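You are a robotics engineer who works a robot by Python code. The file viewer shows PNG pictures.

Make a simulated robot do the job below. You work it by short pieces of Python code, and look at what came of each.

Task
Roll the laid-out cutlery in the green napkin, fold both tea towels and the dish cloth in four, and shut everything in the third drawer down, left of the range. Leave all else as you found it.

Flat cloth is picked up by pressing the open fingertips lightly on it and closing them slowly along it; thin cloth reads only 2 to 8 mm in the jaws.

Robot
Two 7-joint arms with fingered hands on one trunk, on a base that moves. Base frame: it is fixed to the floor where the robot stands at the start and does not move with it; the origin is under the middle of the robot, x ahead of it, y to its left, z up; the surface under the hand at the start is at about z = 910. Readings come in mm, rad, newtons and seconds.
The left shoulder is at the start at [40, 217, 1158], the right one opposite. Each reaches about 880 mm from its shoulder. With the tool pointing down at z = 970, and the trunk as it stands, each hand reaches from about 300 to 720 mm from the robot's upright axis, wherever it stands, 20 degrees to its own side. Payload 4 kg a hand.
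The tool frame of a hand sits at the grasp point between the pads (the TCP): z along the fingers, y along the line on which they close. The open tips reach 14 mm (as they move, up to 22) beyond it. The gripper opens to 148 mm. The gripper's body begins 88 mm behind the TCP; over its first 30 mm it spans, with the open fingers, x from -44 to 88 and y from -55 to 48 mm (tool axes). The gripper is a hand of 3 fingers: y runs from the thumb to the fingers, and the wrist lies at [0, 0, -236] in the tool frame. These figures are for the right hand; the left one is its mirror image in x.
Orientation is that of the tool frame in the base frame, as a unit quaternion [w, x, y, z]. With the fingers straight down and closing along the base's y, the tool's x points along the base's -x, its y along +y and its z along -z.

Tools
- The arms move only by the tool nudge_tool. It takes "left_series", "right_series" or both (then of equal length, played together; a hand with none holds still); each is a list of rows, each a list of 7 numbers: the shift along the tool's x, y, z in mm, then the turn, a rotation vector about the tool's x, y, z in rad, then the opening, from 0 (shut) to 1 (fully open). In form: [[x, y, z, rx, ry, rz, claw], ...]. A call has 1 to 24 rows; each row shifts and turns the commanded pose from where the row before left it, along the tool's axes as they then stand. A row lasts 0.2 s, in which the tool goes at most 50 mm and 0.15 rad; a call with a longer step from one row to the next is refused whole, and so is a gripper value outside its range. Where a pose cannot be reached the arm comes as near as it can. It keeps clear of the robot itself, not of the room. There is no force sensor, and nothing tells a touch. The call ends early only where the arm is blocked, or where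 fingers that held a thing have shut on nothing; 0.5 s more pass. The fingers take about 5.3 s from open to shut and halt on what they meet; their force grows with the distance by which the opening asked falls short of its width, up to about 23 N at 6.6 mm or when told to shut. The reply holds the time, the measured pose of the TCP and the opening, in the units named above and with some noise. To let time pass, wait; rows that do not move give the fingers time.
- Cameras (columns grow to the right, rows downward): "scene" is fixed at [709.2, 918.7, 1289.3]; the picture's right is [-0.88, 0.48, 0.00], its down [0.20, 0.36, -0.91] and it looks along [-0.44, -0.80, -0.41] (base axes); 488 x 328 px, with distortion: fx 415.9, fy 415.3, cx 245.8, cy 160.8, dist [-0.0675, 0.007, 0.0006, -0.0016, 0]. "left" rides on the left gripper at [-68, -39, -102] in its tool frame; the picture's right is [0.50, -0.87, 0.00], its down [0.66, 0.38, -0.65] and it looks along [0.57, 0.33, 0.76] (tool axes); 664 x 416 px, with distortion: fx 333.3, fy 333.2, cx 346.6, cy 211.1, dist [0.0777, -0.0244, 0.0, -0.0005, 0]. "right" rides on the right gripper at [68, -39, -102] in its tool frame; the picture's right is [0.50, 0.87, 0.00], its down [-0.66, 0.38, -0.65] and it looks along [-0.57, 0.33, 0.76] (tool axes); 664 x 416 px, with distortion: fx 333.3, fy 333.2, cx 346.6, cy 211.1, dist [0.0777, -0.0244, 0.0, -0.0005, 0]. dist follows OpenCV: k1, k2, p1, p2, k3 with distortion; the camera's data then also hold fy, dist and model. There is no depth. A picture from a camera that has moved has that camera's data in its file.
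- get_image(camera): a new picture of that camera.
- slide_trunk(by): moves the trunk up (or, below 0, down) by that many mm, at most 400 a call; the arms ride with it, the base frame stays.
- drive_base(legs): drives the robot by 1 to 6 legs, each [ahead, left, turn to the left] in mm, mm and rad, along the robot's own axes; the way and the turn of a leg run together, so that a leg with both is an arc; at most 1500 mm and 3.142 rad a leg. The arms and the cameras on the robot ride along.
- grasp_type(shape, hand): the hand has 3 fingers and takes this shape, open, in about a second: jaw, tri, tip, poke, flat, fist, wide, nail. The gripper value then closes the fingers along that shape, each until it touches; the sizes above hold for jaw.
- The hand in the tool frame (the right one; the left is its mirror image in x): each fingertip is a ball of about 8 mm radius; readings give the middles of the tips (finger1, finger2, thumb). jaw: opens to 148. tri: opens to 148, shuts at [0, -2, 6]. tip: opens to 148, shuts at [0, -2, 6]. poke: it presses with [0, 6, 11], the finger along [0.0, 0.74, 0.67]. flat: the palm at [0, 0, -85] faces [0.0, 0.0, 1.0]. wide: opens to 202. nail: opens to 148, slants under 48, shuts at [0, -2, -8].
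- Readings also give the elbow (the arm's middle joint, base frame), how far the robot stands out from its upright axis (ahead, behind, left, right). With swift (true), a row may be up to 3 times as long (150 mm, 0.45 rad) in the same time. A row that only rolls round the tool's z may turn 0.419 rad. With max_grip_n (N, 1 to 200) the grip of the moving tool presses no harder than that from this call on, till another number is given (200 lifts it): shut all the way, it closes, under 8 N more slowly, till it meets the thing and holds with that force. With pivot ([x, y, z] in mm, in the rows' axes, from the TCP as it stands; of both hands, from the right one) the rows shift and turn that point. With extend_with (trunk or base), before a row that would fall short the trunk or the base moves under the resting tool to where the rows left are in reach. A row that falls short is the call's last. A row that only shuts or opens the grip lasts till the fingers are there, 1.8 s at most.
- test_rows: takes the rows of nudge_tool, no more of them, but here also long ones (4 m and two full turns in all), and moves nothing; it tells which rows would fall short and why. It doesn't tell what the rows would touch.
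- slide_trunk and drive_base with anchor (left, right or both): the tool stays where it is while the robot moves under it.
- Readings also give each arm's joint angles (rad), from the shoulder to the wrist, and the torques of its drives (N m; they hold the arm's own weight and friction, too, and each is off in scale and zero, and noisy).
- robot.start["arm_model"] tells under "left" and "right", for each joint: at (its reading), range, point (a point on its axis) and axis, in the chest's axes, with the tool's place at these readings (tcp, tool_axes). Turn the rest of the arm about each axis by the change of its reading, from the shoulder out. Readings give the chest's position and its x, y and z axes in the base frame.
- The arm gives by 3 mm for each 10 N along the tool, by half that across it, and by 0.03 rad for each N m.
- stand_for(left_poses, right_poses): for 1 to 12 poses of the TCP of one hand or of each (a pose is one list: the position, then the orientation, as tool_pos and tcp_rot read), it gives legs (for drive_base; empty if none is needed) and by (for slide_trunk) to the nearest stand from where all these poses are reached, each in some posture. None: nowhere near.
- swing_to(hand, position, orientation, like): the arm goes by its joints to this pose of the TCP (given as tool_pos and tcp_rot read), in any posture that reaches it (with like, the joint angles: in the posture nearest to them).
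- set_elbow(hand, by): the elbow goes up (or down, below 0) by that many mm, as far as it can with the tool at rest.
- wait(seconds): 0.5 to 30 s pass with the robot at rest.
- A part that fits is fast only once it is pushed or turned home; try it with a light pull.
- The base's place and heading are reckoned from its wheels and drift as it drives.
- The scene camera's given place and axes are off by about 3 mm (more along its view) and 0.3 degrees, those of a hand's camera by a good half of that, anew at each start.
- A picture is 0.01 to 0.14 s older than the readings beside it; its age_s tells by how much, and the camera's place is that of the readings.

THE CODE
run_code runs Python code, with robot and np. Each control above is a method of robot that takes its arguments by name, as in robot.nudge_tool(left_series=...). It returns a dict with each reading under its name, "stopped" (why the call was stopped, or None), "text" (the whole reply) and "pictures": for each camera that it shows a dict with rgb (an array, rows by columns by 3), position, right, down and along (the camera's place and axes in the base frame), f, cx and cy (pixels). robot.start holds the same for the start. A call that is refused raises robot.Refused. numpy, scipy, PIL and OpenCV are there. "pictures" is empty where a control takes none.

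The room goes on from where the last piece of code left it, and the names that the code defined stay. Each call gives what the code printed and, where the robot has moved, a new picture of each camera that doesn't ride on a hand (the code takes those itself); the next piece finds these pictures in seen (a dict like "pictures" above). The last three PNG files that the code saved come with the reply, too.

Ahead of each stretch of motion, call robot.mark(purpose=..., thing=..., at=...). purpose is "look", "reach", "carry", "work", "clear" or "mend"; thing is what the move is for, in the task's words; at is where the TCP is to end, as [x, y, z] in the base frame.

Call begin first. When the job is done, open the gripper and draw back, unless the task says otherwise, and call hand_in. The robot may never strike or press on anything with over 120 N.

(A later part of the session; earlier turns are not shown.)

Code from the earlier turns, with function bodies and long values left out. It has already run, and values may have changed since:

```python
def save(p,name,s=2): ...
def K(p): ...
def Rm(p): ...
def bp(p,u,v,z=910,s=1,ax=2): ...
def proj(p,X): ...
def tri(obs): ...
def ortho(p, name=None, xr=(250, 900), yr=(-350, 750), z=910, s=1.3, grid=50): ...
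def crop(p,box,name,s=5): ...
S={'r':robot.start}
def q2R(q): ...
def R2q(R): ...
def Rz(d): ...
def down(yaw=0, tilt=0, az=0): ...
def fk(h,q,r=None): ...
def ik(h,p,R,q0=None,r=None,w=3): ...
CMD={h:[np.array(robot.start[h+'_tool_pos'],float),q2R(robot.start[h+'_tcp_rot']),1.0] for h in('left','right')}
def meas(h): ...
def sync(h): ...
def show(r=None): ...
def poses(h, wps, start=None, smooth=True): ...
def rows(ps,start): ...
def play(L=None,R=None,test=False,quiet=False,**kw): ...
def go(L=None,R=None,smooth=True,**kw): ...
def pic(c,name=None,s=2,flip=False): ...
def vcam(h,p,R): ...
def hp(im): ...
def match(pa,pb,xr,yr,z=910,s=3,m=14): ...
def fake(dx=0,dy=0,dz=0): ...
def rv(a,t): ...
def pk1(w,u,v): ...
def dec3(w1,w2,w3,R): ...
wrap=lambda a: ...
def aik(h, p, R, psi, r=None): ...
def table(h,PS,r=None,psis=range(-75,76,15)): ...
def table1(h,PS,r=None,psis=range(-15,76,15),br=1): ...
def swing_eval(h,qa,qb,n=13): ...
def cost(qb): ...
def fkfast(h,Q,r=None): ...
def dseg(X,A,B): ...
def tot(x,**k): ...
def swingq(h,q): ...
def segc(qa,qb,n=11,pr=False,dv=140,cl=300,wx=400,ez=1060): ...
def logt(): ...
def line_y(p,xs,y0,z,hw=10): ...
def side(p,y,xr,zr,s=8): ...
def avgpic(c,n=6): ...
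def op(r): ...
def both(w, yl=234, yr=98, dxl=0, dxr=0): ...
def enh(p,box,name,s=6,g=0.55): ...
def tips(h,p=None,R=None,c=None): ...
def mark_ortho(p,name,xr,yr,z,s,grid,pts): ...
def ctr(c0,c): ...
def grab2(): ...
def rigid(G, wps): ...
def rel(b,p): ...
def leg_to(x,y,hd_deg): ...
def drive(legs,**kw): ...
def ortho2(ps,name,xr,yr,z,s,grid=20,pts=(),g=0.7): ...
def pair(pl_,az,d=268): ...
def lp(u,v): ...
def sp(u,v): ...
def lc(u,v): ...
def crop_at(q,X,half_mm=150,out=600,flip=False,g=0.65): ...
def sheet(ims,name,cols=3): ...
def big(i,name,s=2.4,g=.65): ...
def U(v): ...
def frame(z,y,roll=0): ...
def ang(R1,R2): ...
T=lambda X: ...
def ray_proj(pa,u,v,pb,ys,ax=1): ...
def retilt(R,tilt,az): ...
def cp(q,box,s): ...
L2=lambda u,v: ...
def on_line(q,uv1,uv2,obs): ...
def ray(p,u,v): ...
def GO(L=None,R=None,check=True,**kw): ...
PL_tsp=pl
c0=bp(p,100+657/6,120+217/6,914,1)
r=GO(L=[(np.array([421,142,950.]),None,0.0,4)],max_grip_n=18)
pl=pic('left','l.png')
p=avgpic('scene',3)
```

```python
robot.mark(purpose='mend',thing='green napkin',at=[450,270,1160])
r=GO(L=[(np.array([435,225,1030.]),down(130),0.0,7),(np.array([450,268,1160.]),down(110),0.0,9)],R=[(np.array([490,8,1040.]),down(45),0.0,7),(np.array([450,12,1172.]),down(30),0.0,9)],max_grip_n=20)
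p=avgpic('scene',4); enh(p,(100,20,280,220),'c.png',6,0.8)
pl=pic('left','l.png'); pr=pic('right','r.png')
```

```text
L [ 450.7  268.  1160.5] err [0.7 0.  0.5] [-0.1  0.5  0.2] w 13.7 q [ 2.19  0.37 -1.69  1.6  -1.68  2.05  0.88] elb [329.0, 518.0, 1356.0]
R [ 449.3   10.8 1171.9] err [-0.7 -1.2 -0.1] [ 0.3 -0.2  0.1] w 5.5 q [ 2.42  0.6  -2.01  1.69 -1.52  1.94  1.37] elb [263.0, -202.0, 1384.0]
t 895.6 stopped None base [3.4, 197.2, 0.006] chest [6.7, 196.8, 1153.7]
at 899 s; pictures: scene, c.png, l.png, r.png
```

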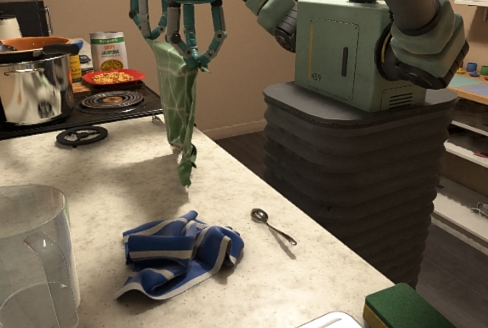

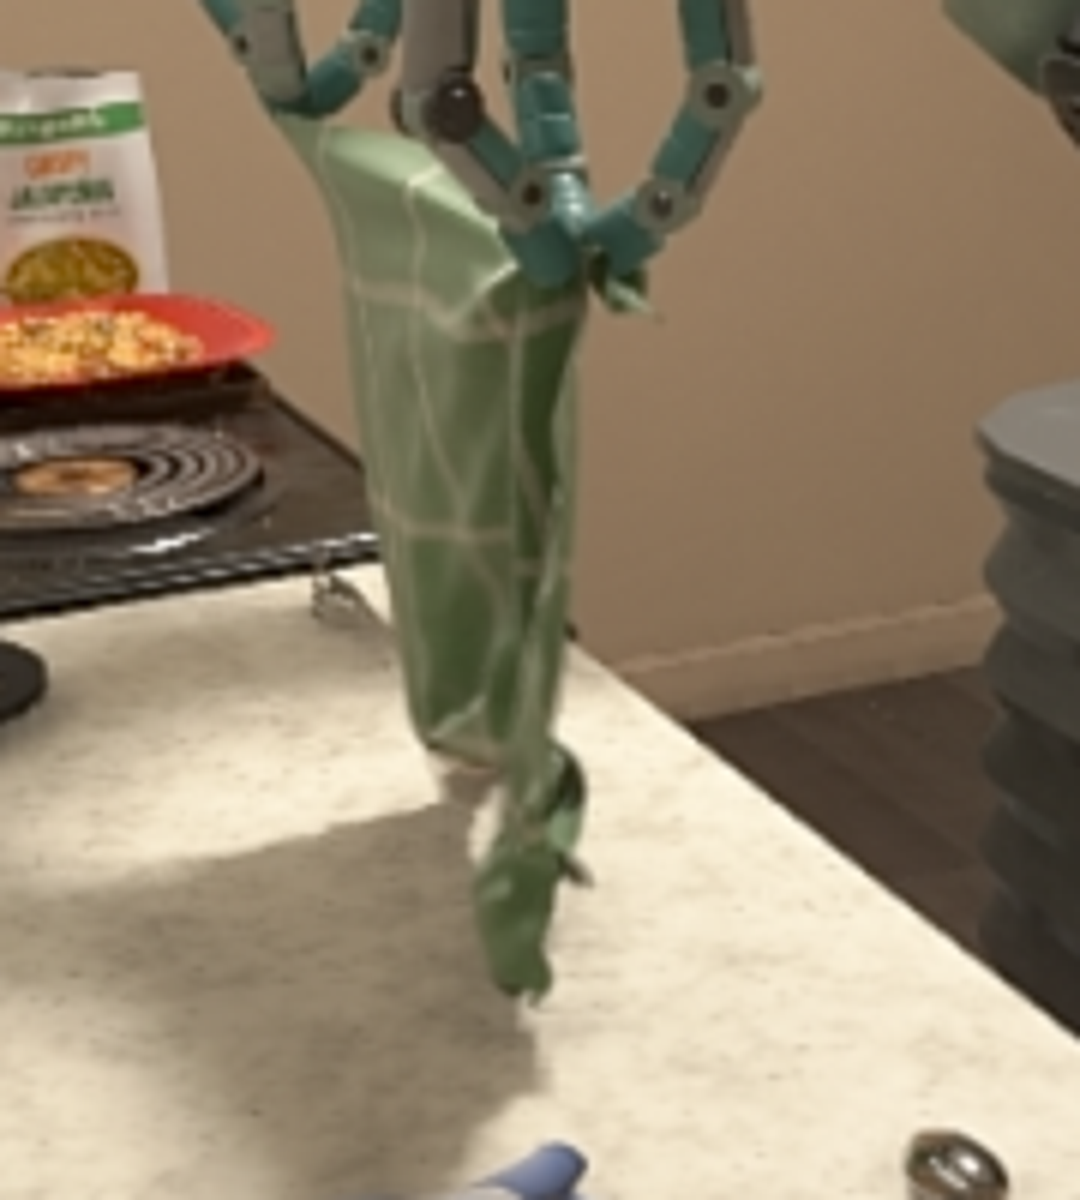

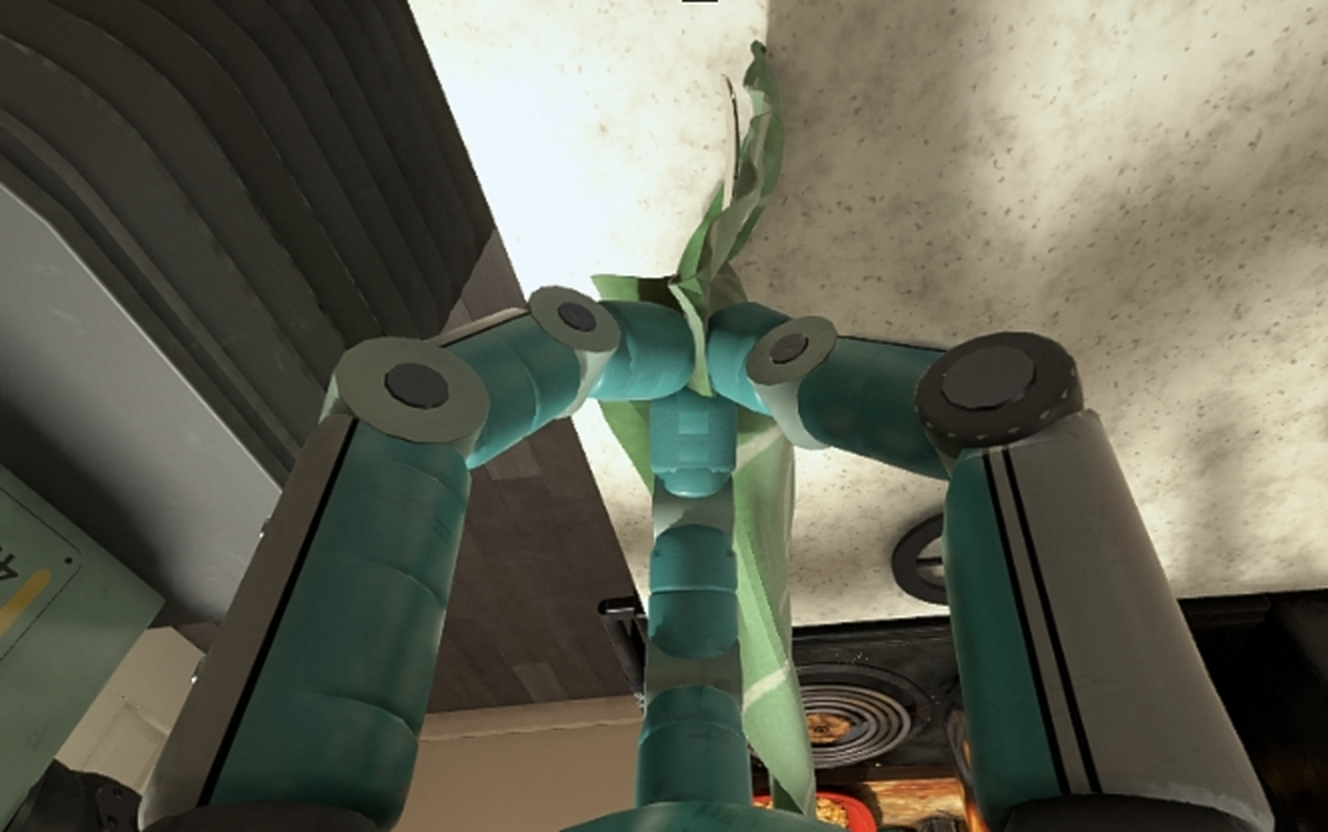

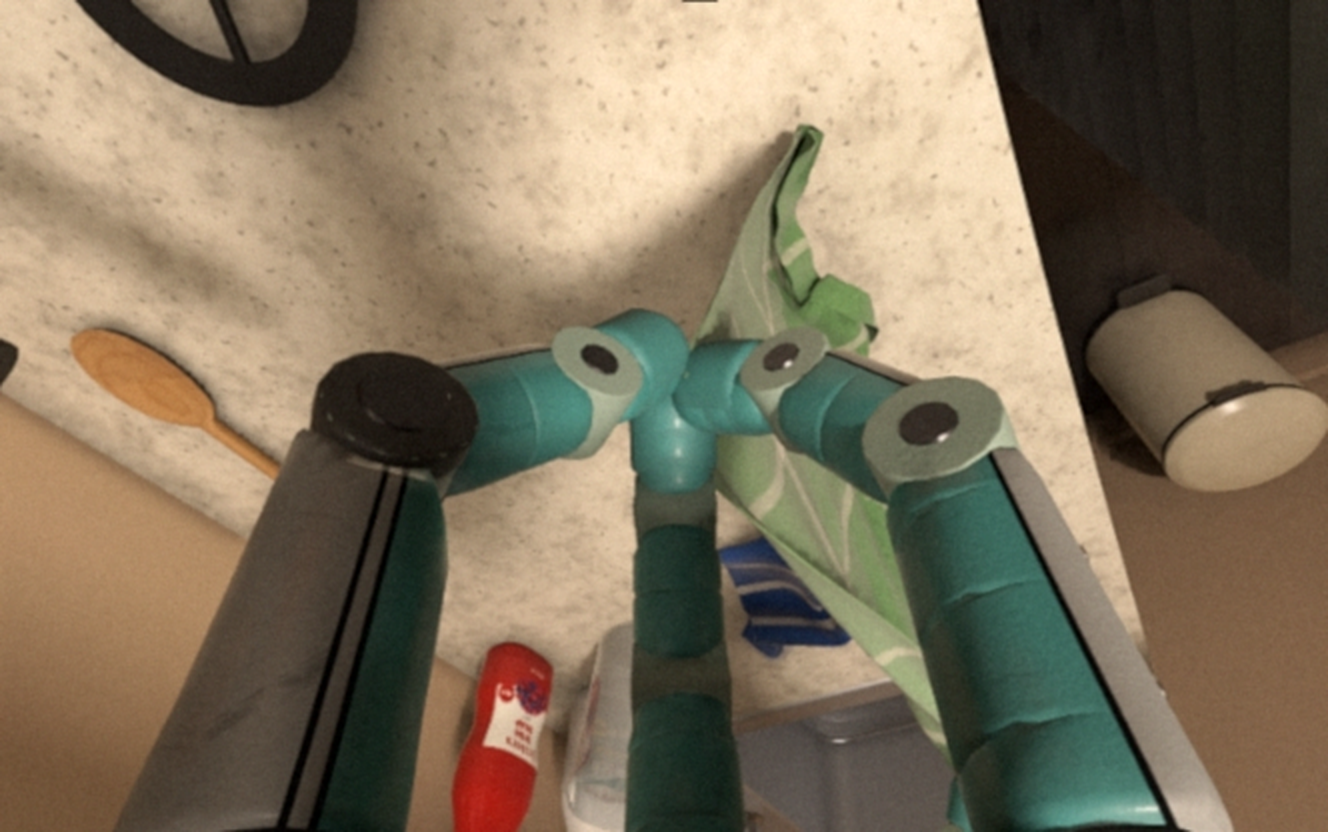

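```python
f=cp(p,(100,20),6)
print(tri([f(590,883),(pl,727,75,2)]))
Lw=[];Rw=[]
for a_,n in [(82,3),(65,3),(48,3),(31,3),(16,3),(4,3)]:
    t=np.radians(a_); rr=222 if a_>10 else 232; rl=rr-18
    tl=15 if a_<80 else 6
    Rw.append((np.array([440+rr*np.cos(t),12,922+rr*np.sin(t)]),down(30,tl,0),0.0,n))
    Lw.append((np.array([440+rl*np.cos(t),268,923+rl*np.sin(t)]),down(110,tl,0),0.0,n))
print(Rw[-1][0],Lw[-1][0])
r=GO(L=Lw,R=Rw,max_grip_n=20)
p=avgpic('scene',4); enh(p,(20,100,260,240),'c.png',6,0.8)
pl=pic('left','l.png'); pr=pic('right','r.png')
```

```text
(array([459.11, 274.38, 966.42]), [5.8, 5.8])
[671.43  12.   938.18] [653.48 268.   937.93]
L [654.6 266.7 936.8] err [ 1.12 -1.3  -1.13] [-0.1  0.5 -0.1] w 13.4 q [ 1.72  0.23 -1.82  1.2  -2.01  1.52  0.88] elb [400.0, 472.0, 1202.0]
R [672.7  12.1 938. ] err [ 1.27  0.1  -0.18] [ 0.3 -0.   0.1] w 5.3 q [ 1.82  0.43 -2.03  1.23 -1.78  1.33  1.45] elb [380.0, -144.0, 1227.0]
t 906.7 stopped None base [3.4, 197.2, 0.006] chest [9.3, 196.9, 1153.4]
at 910 s; pictures: scene, c.png, l.png, r.png
```

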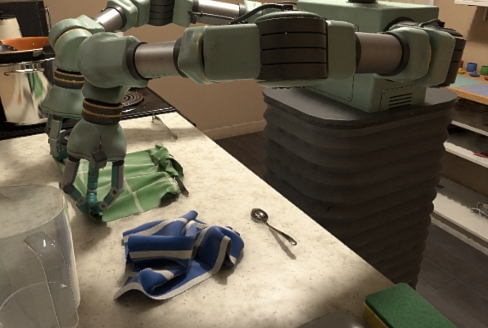

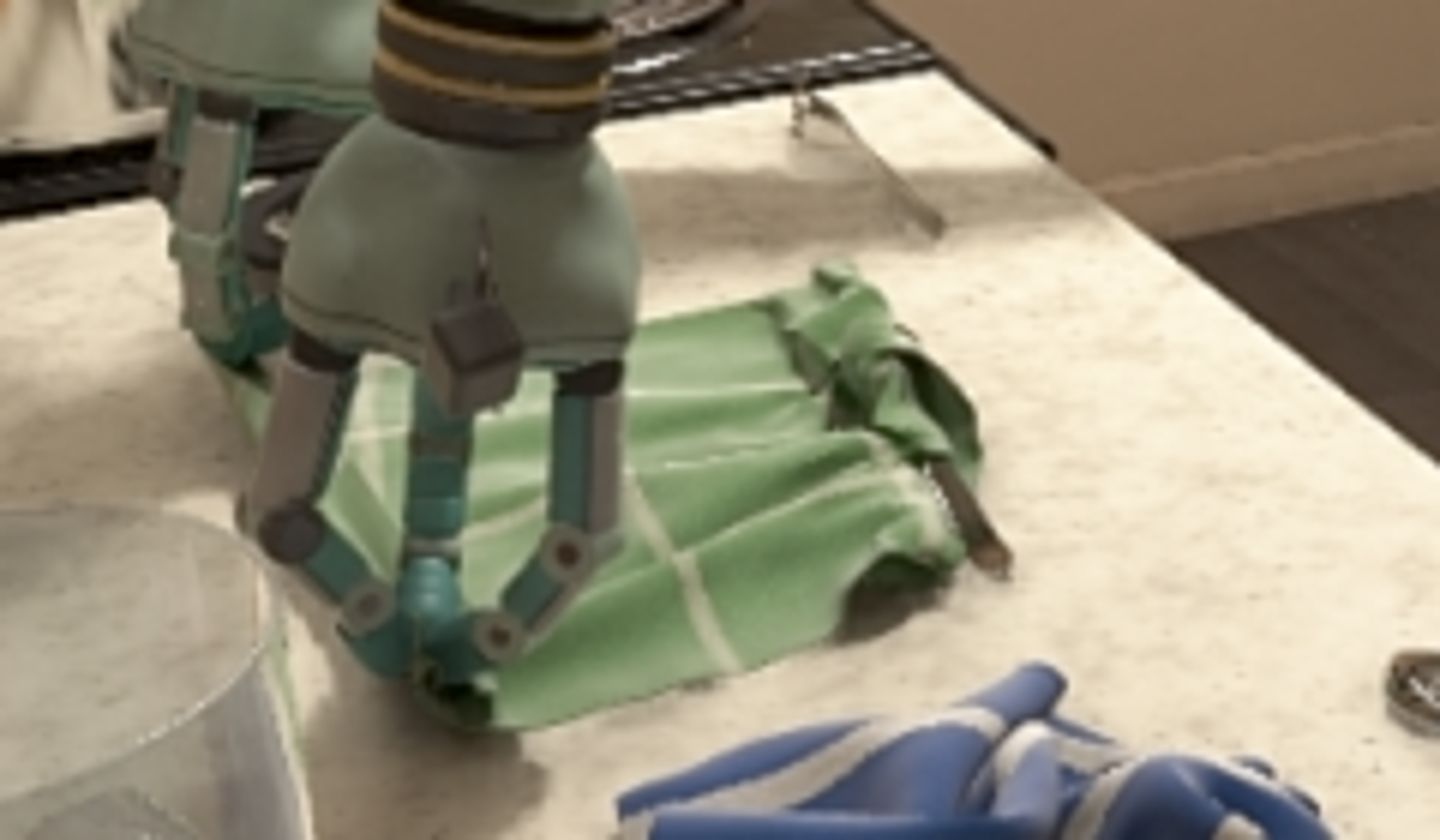

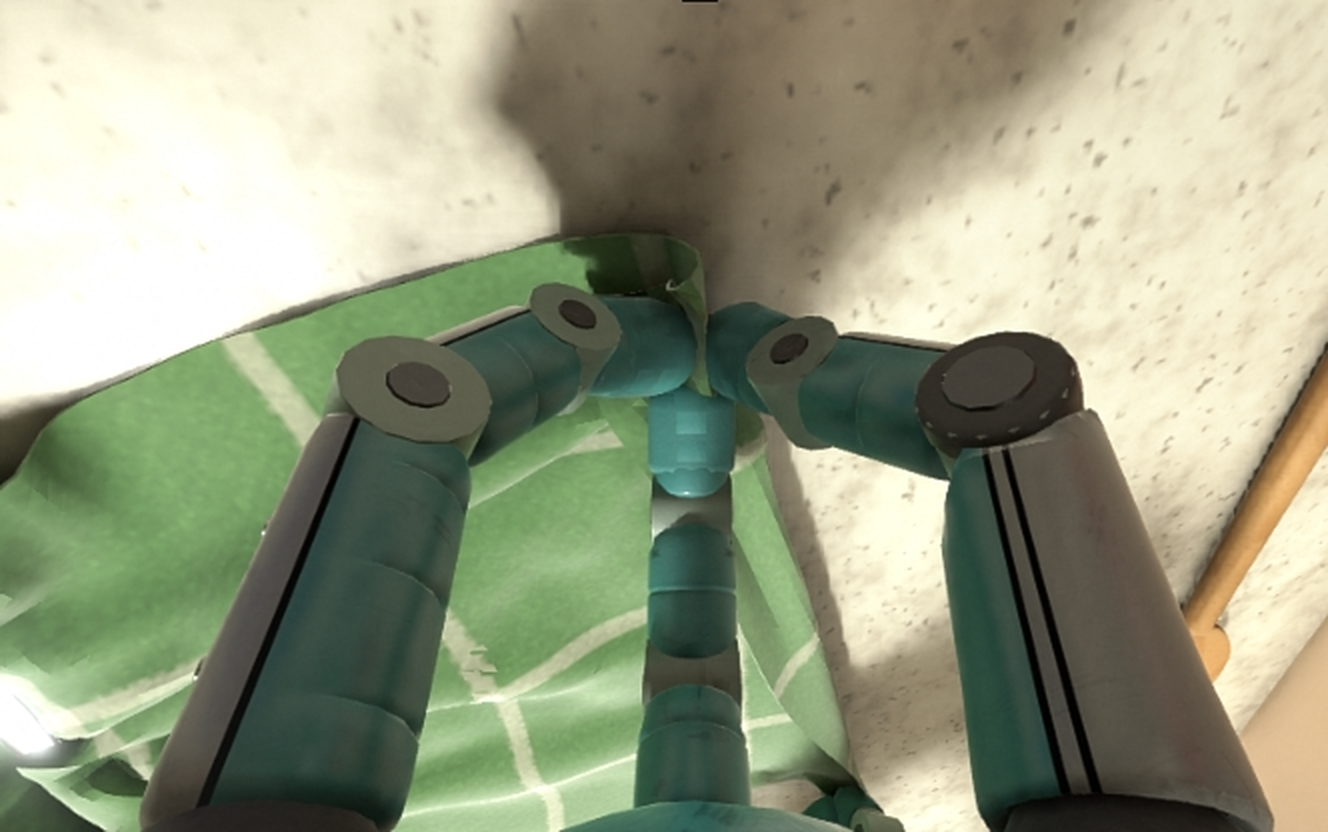

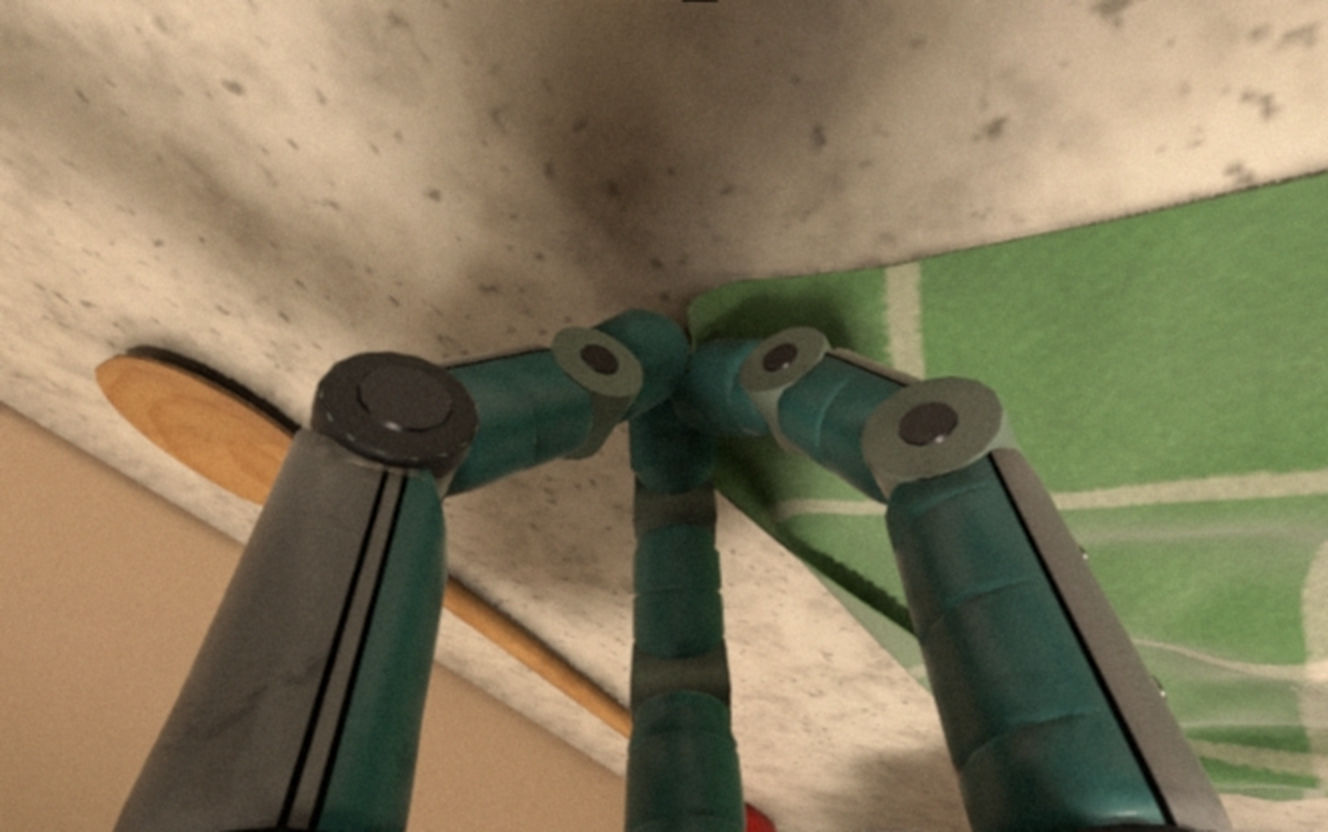

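```python
r=GO(L=[(None,None,0.22,1)],R=[(None,None,0.22,1)])
robot.mark(purpose='mend',thing='fork and teaspoon',at=[402,-90,913])
r=GO(L=[(np.array([650,272,985.]),None,0.35,3),(np.array([500,330,1060.]),down(110),1.0,8)],R=[(np.array([668,8,985.]),None,0.35,3),(np.array([490,-30,1060.]),down(60),1.0,8)])
p=avgpic('scene',4); enh(p,(20,100,260,240),'c.png',6,0.8)
pl=avgpic('left',2); pr=avgpic('right',2)
ortho2([pl,pr],'o.png',(380,720),(-40,360),918,2.6)
save(pl,'l.png',2)
```

```text
L [654.2 267.1 937.4] err [ 0.72 -0.9  -0.53] [-0.   0.3 -0.1] w 33.6 q [ 1.72  0.24 -1.82  1.21 -2.01  1.52  0.88] elb [400.0, 472.0, 1202.0]
R [672.2  11.8 938.3] err [ 0.77 -0.2   0.12] [ 0.2 -0.  -0. ] w 31.9 q [ 1.82  0.43 -2.03  1.23 -1.79  1.33  1.45] elb [380.0, -145.0, 1227.0]
t 912.4 stopped None base [3.4, 197.2, 0.006] chest [8.8, 196.9, 1153.4]
L [ 499.6  329.2 1060.5] err [-0.4 -0.8  0.5] [-0.2  0.1 -0.2] w 146.9 q [ 2.02  0.51 -1.78  1.66 -1.79  1.88  0.85] elb [345.0, 566.0, 1292.0]
R [ 489.7  -31.  1060.3] err [-0.3 -1.   0.3] [ 0.3 -0.2 -0.1] w 148.1 q [ 2.23  0.69 -2.1   1.75 -1.62  1.7   0.9 ] elb [289.0, -231.0, 1325.0]
t 915.9 stopped None base [3.4, 197.2, 0.006] chest [7.3, 197.0, 1153.1]
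at 916 s; pictures: scene, c.png, o.png, l.png
```

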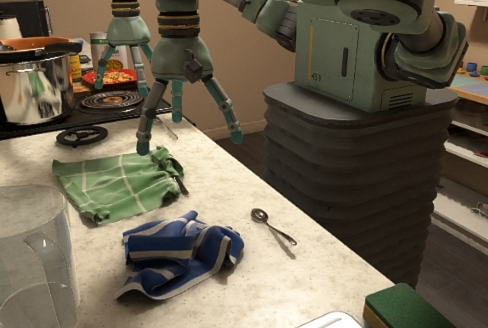

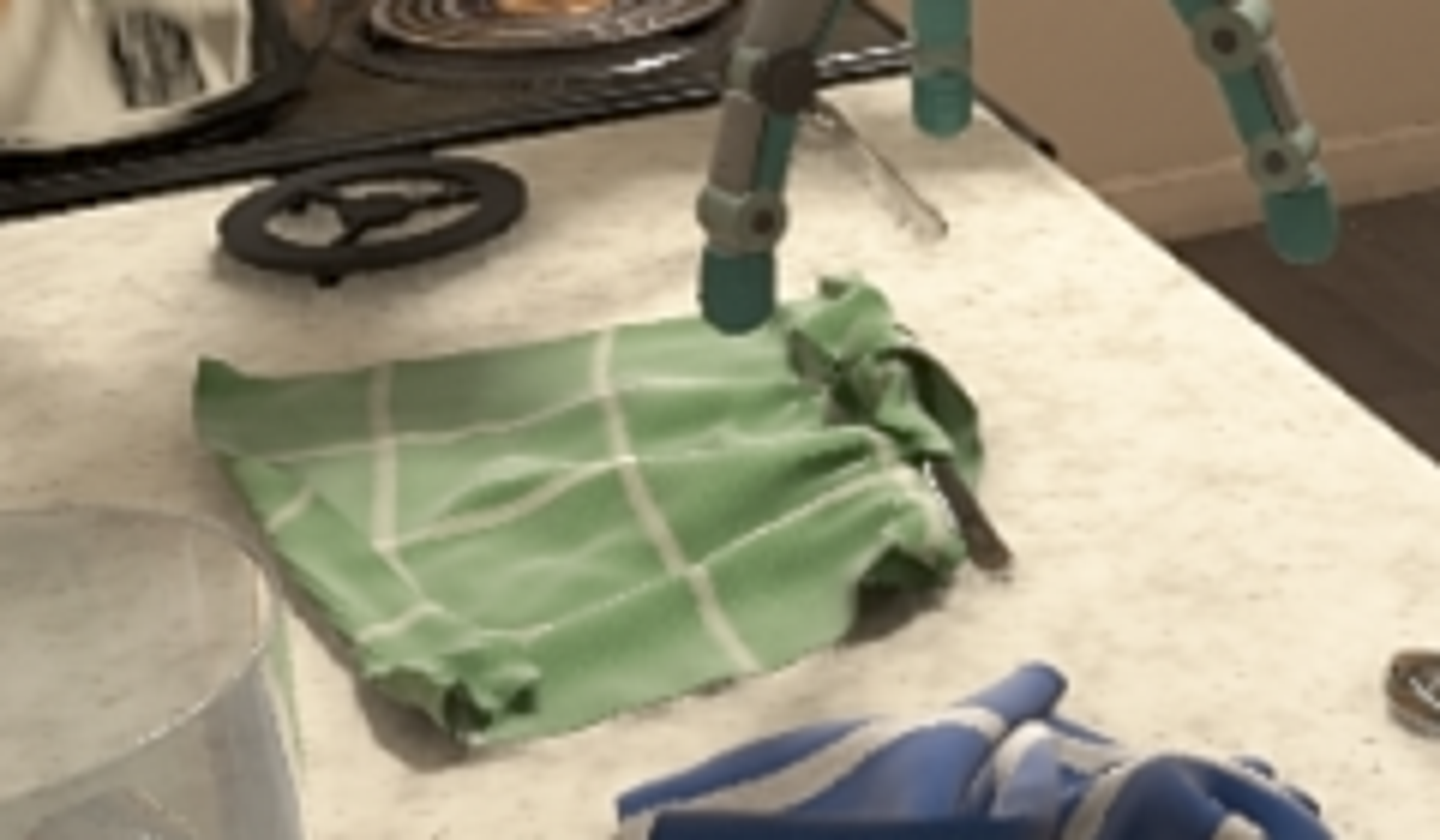

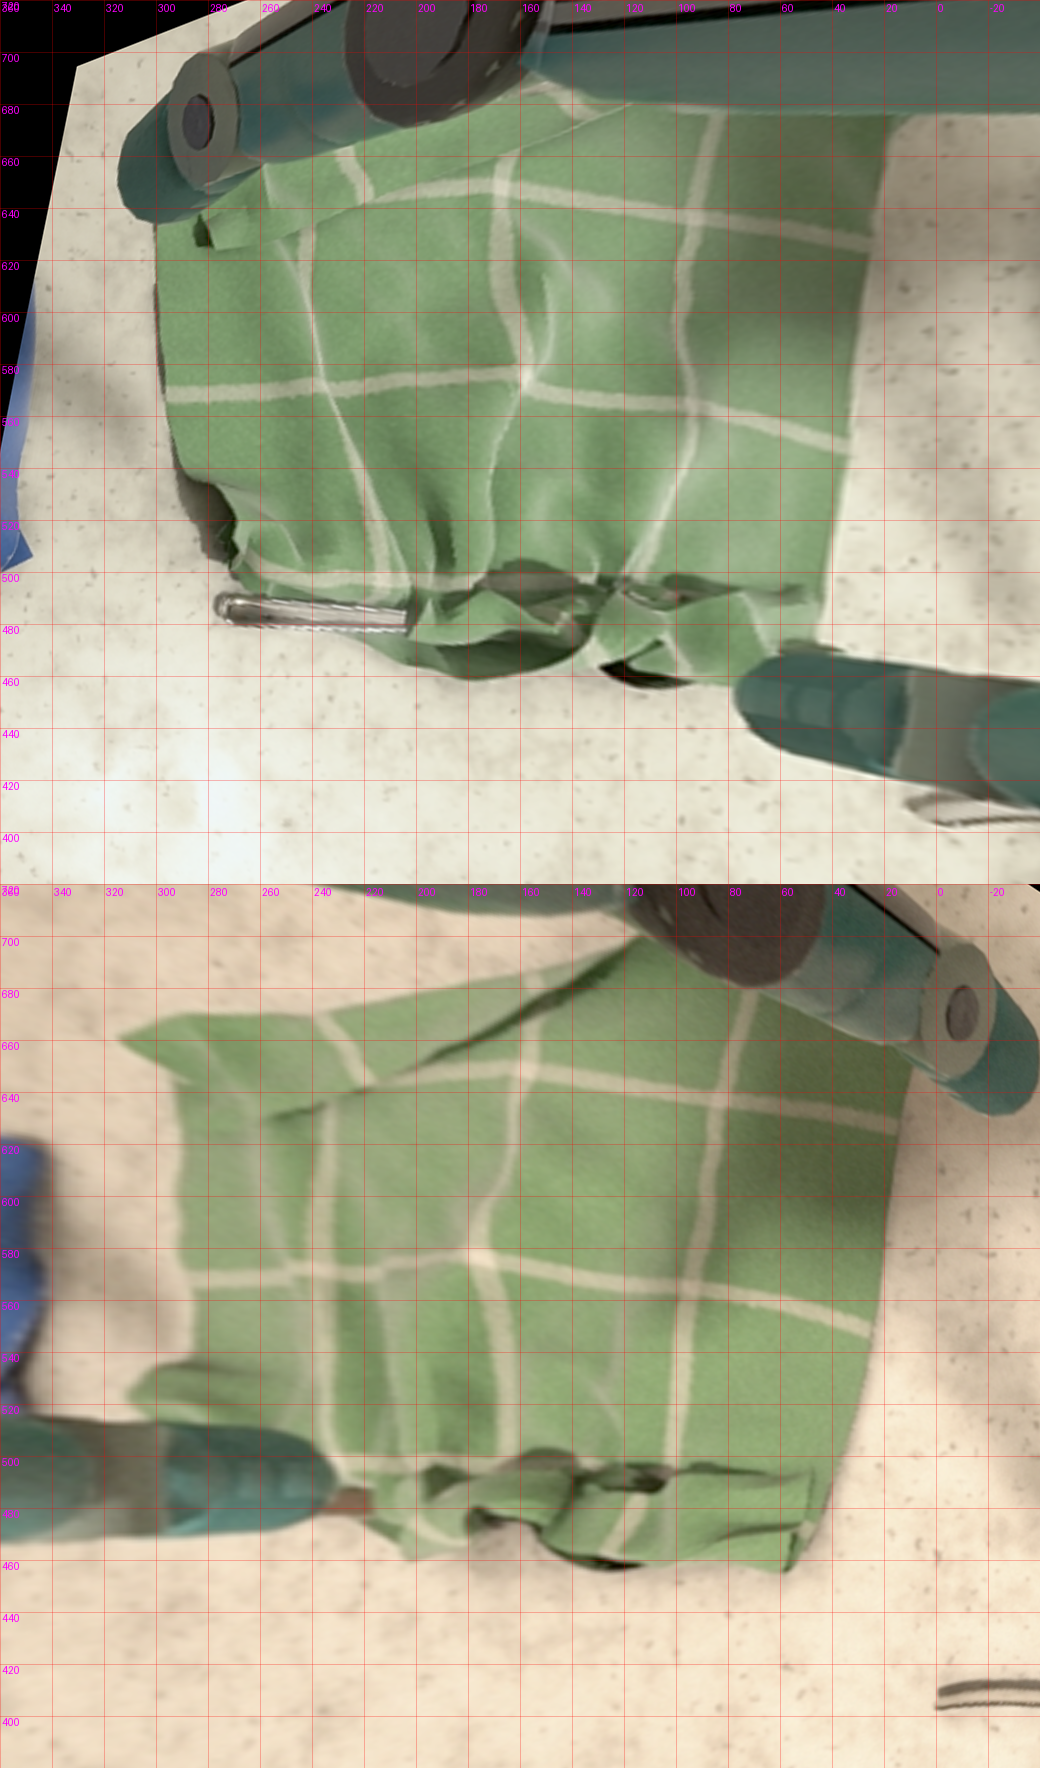

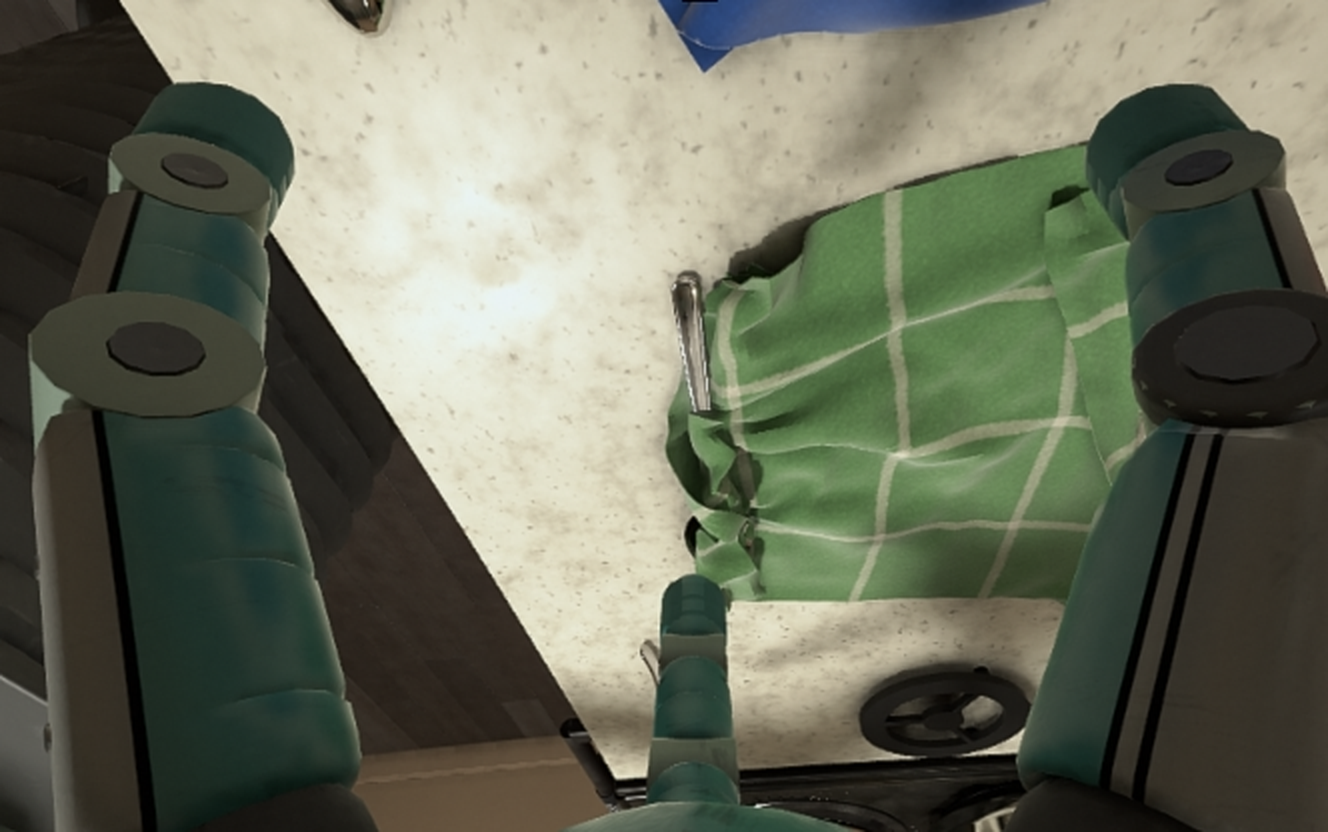

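```python
PL_nap,PR_nap=pl,pr
for h in('left','right'):
    r=robot.grasp_type(shape='nail',hand=h); S['r']=r; CMD[h][2]=1.0
r=GO(L=[(np.array([400,455,975.]),down(90),0.3,10)],R=[(np.array([400,-92,975.]),down(90),0.3,10)])
pl=avgpic('left',2); pr=avgpic('right',3)
ortho2([PL_tsp,pl],'o1.png',(370,440),(360,530),918,7)
ortho2([pr],'o2.png',(360,450),(-160,30),917,7)
save(pr,'r.png',2)
```

```text
L [400.6 454.7 975.5] err [ 0.6 -0.3  0.5] [-0.2  0.1  0.2] w 46.3 q [ 1.97  0.96 -1.88  2.17 -1.91  1.76  0.61] elb [258.0, 698.0, 1236.0]
R [400.  -92.5 975. ] err [ 0.  -0.5  0. ] [ 0.4 -0.1 -0.1] w 42.5 q [ 2.21  1.   -2.2   2.16 -1.8   1.58  0.56] elb [230.0, -312.0, 1271.0]
t 921.1 stopped None base [3.4, 197.2, 0.006] chest [6.7, 197.3, 1153.1]
at 921 s; pictures: scene, o1.png, o2.png, r.png
```

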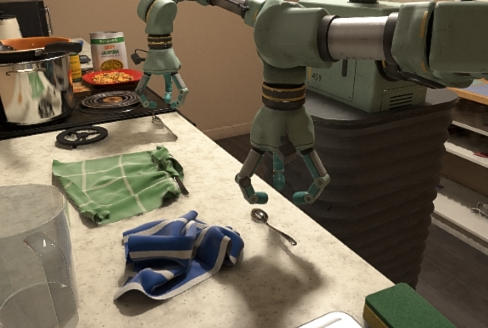

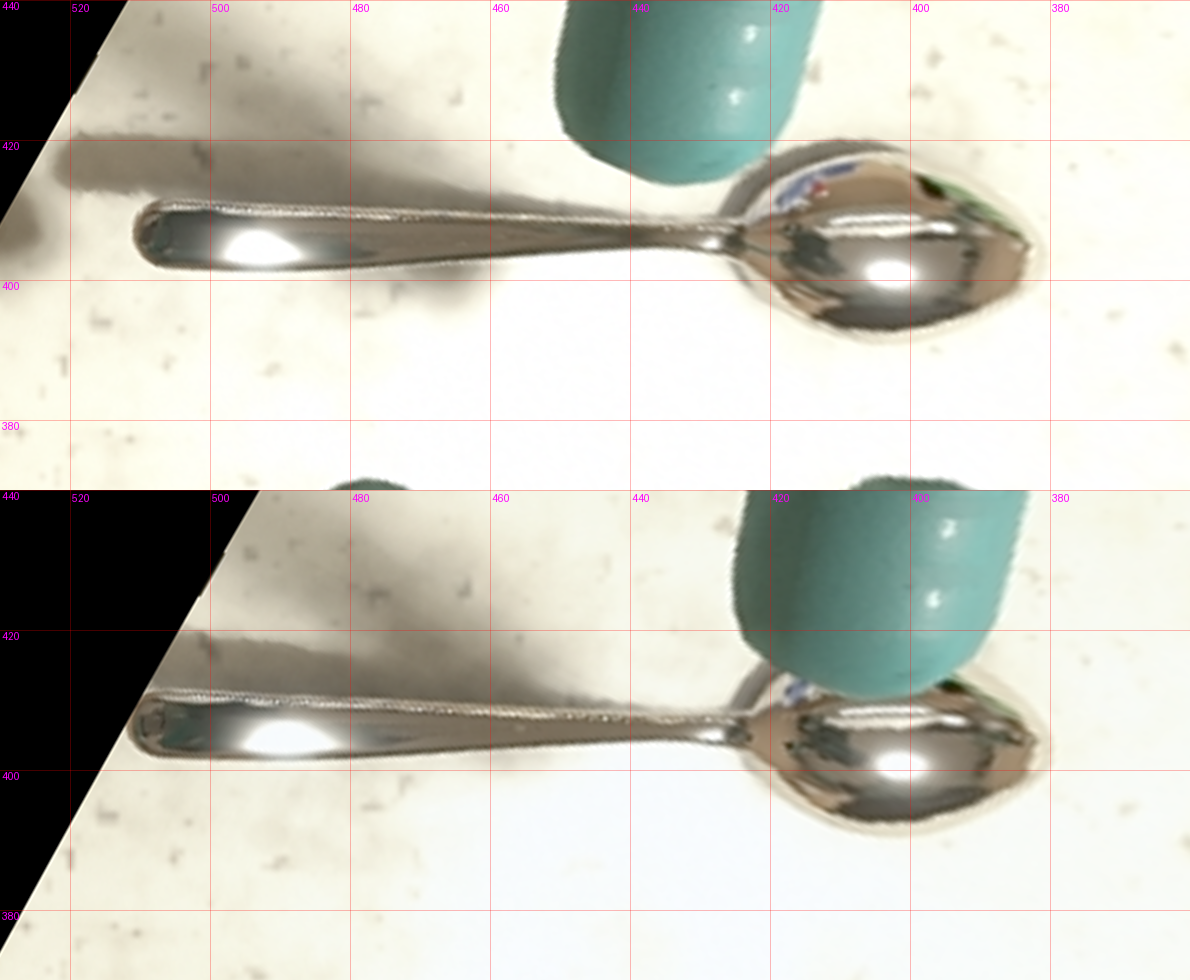

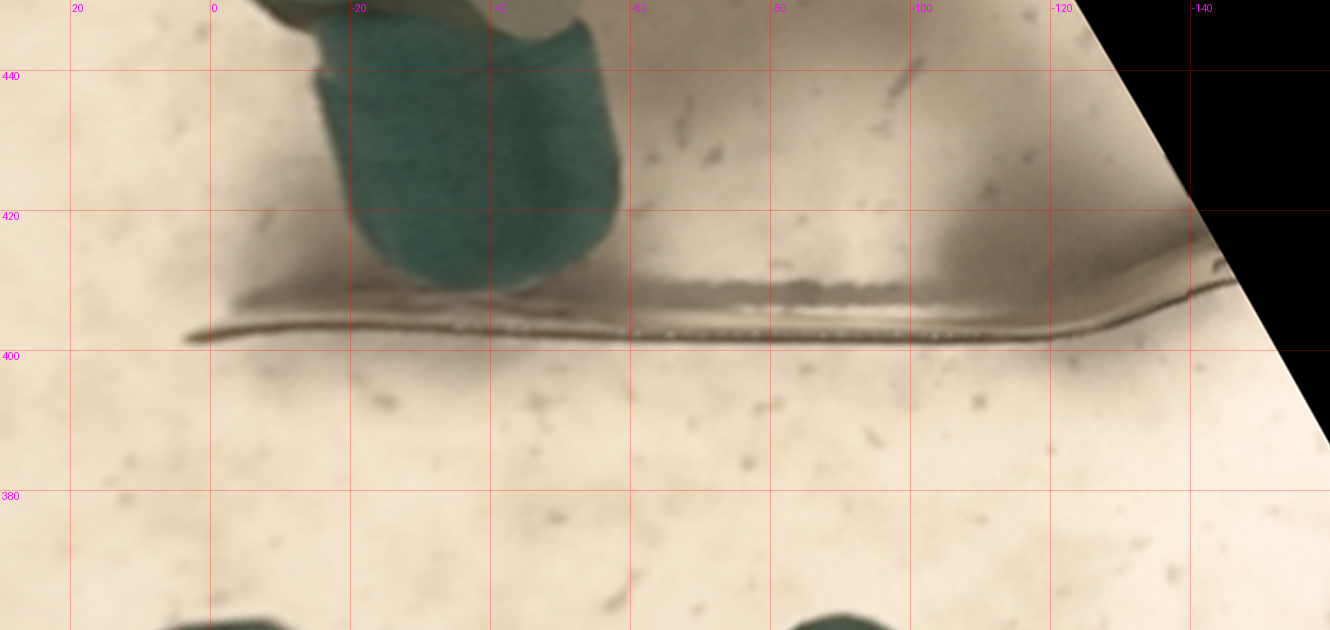

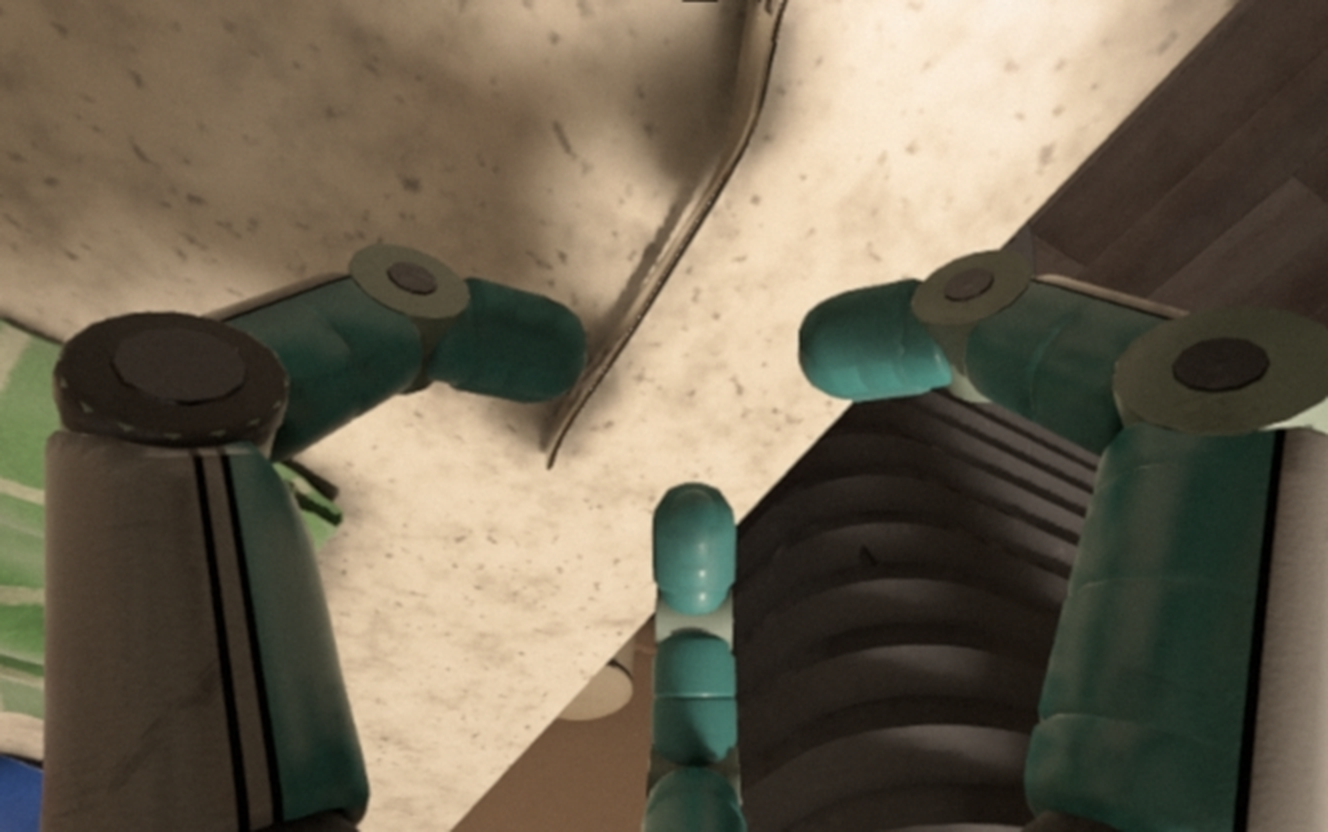

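```python
r=GO(L=[(np.array([402.3,456,925.]),None,0.17,4),(np.array([402.3,456,912.6]),None,0.17,2)],R=[(np.array([401.5,-91,925.]),None,0.17,4),(np.array([401.5,-91,912.8]),None,0.17,2)])
r=GO(L=[(None,None,0.0,1),(None,None,0.0,3)],R=[(None,None,0.0,1),(None,None,0.0,3)],max_grip_n=7)
r=GO(L=[(np.array([402.3,456,945.]),None,0.0,4)],R=[(np.array([401.5,-91,945.]),None,0.0,4)],max_grip_n=7,smooth=False)
pl=pic('left','l.png'); pr=pic('right','r.png')
p=avgpic('scene',3); enh(p,(100,80,340,260),'c.png',5,0.9)
```

```text
L [402.  455.3 912.9] err [-0.3 -0.7  0.3] [-0.2  0.1  0.2] w 24.2 q [ 1.84  0.96 -1.94  2.18 -2.01  1.62  0.7 ] elb [268.0, 697.0, 1207.0]
R [401.8 -91.1 912.3] err [ 0.3 -0.1 -0.5] [ 0.4 -0.1 -0.1] w 24.2 q [ 2.    1.01 -2.15  2.17 -1.94  1.5   0.65] elb [247.0, -314.0, 1230.0]
t 922.9 stopped None base [3.4, 197.2, 0.006] chest [6.7, 197.3, 1154.6]
L [402.3 455.6 913. ] err [ 0.  -0.4  0.4] [-0.2  0.1  0.2] w 4.6 q [ 1.84  0.96 -1.94  2.18 -2.01  1.62  0.7 ] elb [268.0, 698.0, 1207.0]
R [402.  -90.9 912.3] err [ 0.5  0.1 -0.5] [ 0.4 -0.1 -0.1] w 3.6 q [ 2.    1.01 -2.15  2.17 -1.94  1.5   0.65] elb [247.0, -314.0, 1230.0]
t 924.9 stopped None base [3.4, 197.2, 0.006] chest [6.7, 197.3, 1154.6]
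L [402.1 455.4 945.8] err [-0.2 -0.6  0.8] [-0.2  0.1  0.2] w 4.1 q [ 1.91  0.96 -1.91  2.18 -1.96  1.69  0.66] elb [263.0, 698.0, 1223.0]
R [401.9 -91.1 944.5] err [ 0.4 -0.1 -0.5] [ 0.5 -0.2 -0.2] w 3.6 q [ 2.07  1.02 -2.13  2.17 -1.89  1.57  0.6 ] elb [239.0, -314.9, 1244.0]
t 926.3 stopped None base [3.4, 197.2, 0.006] chest [6.7, 197.3, 1154.5]
at 926 s; pictures: scene, l.png, r.png, c.png
```

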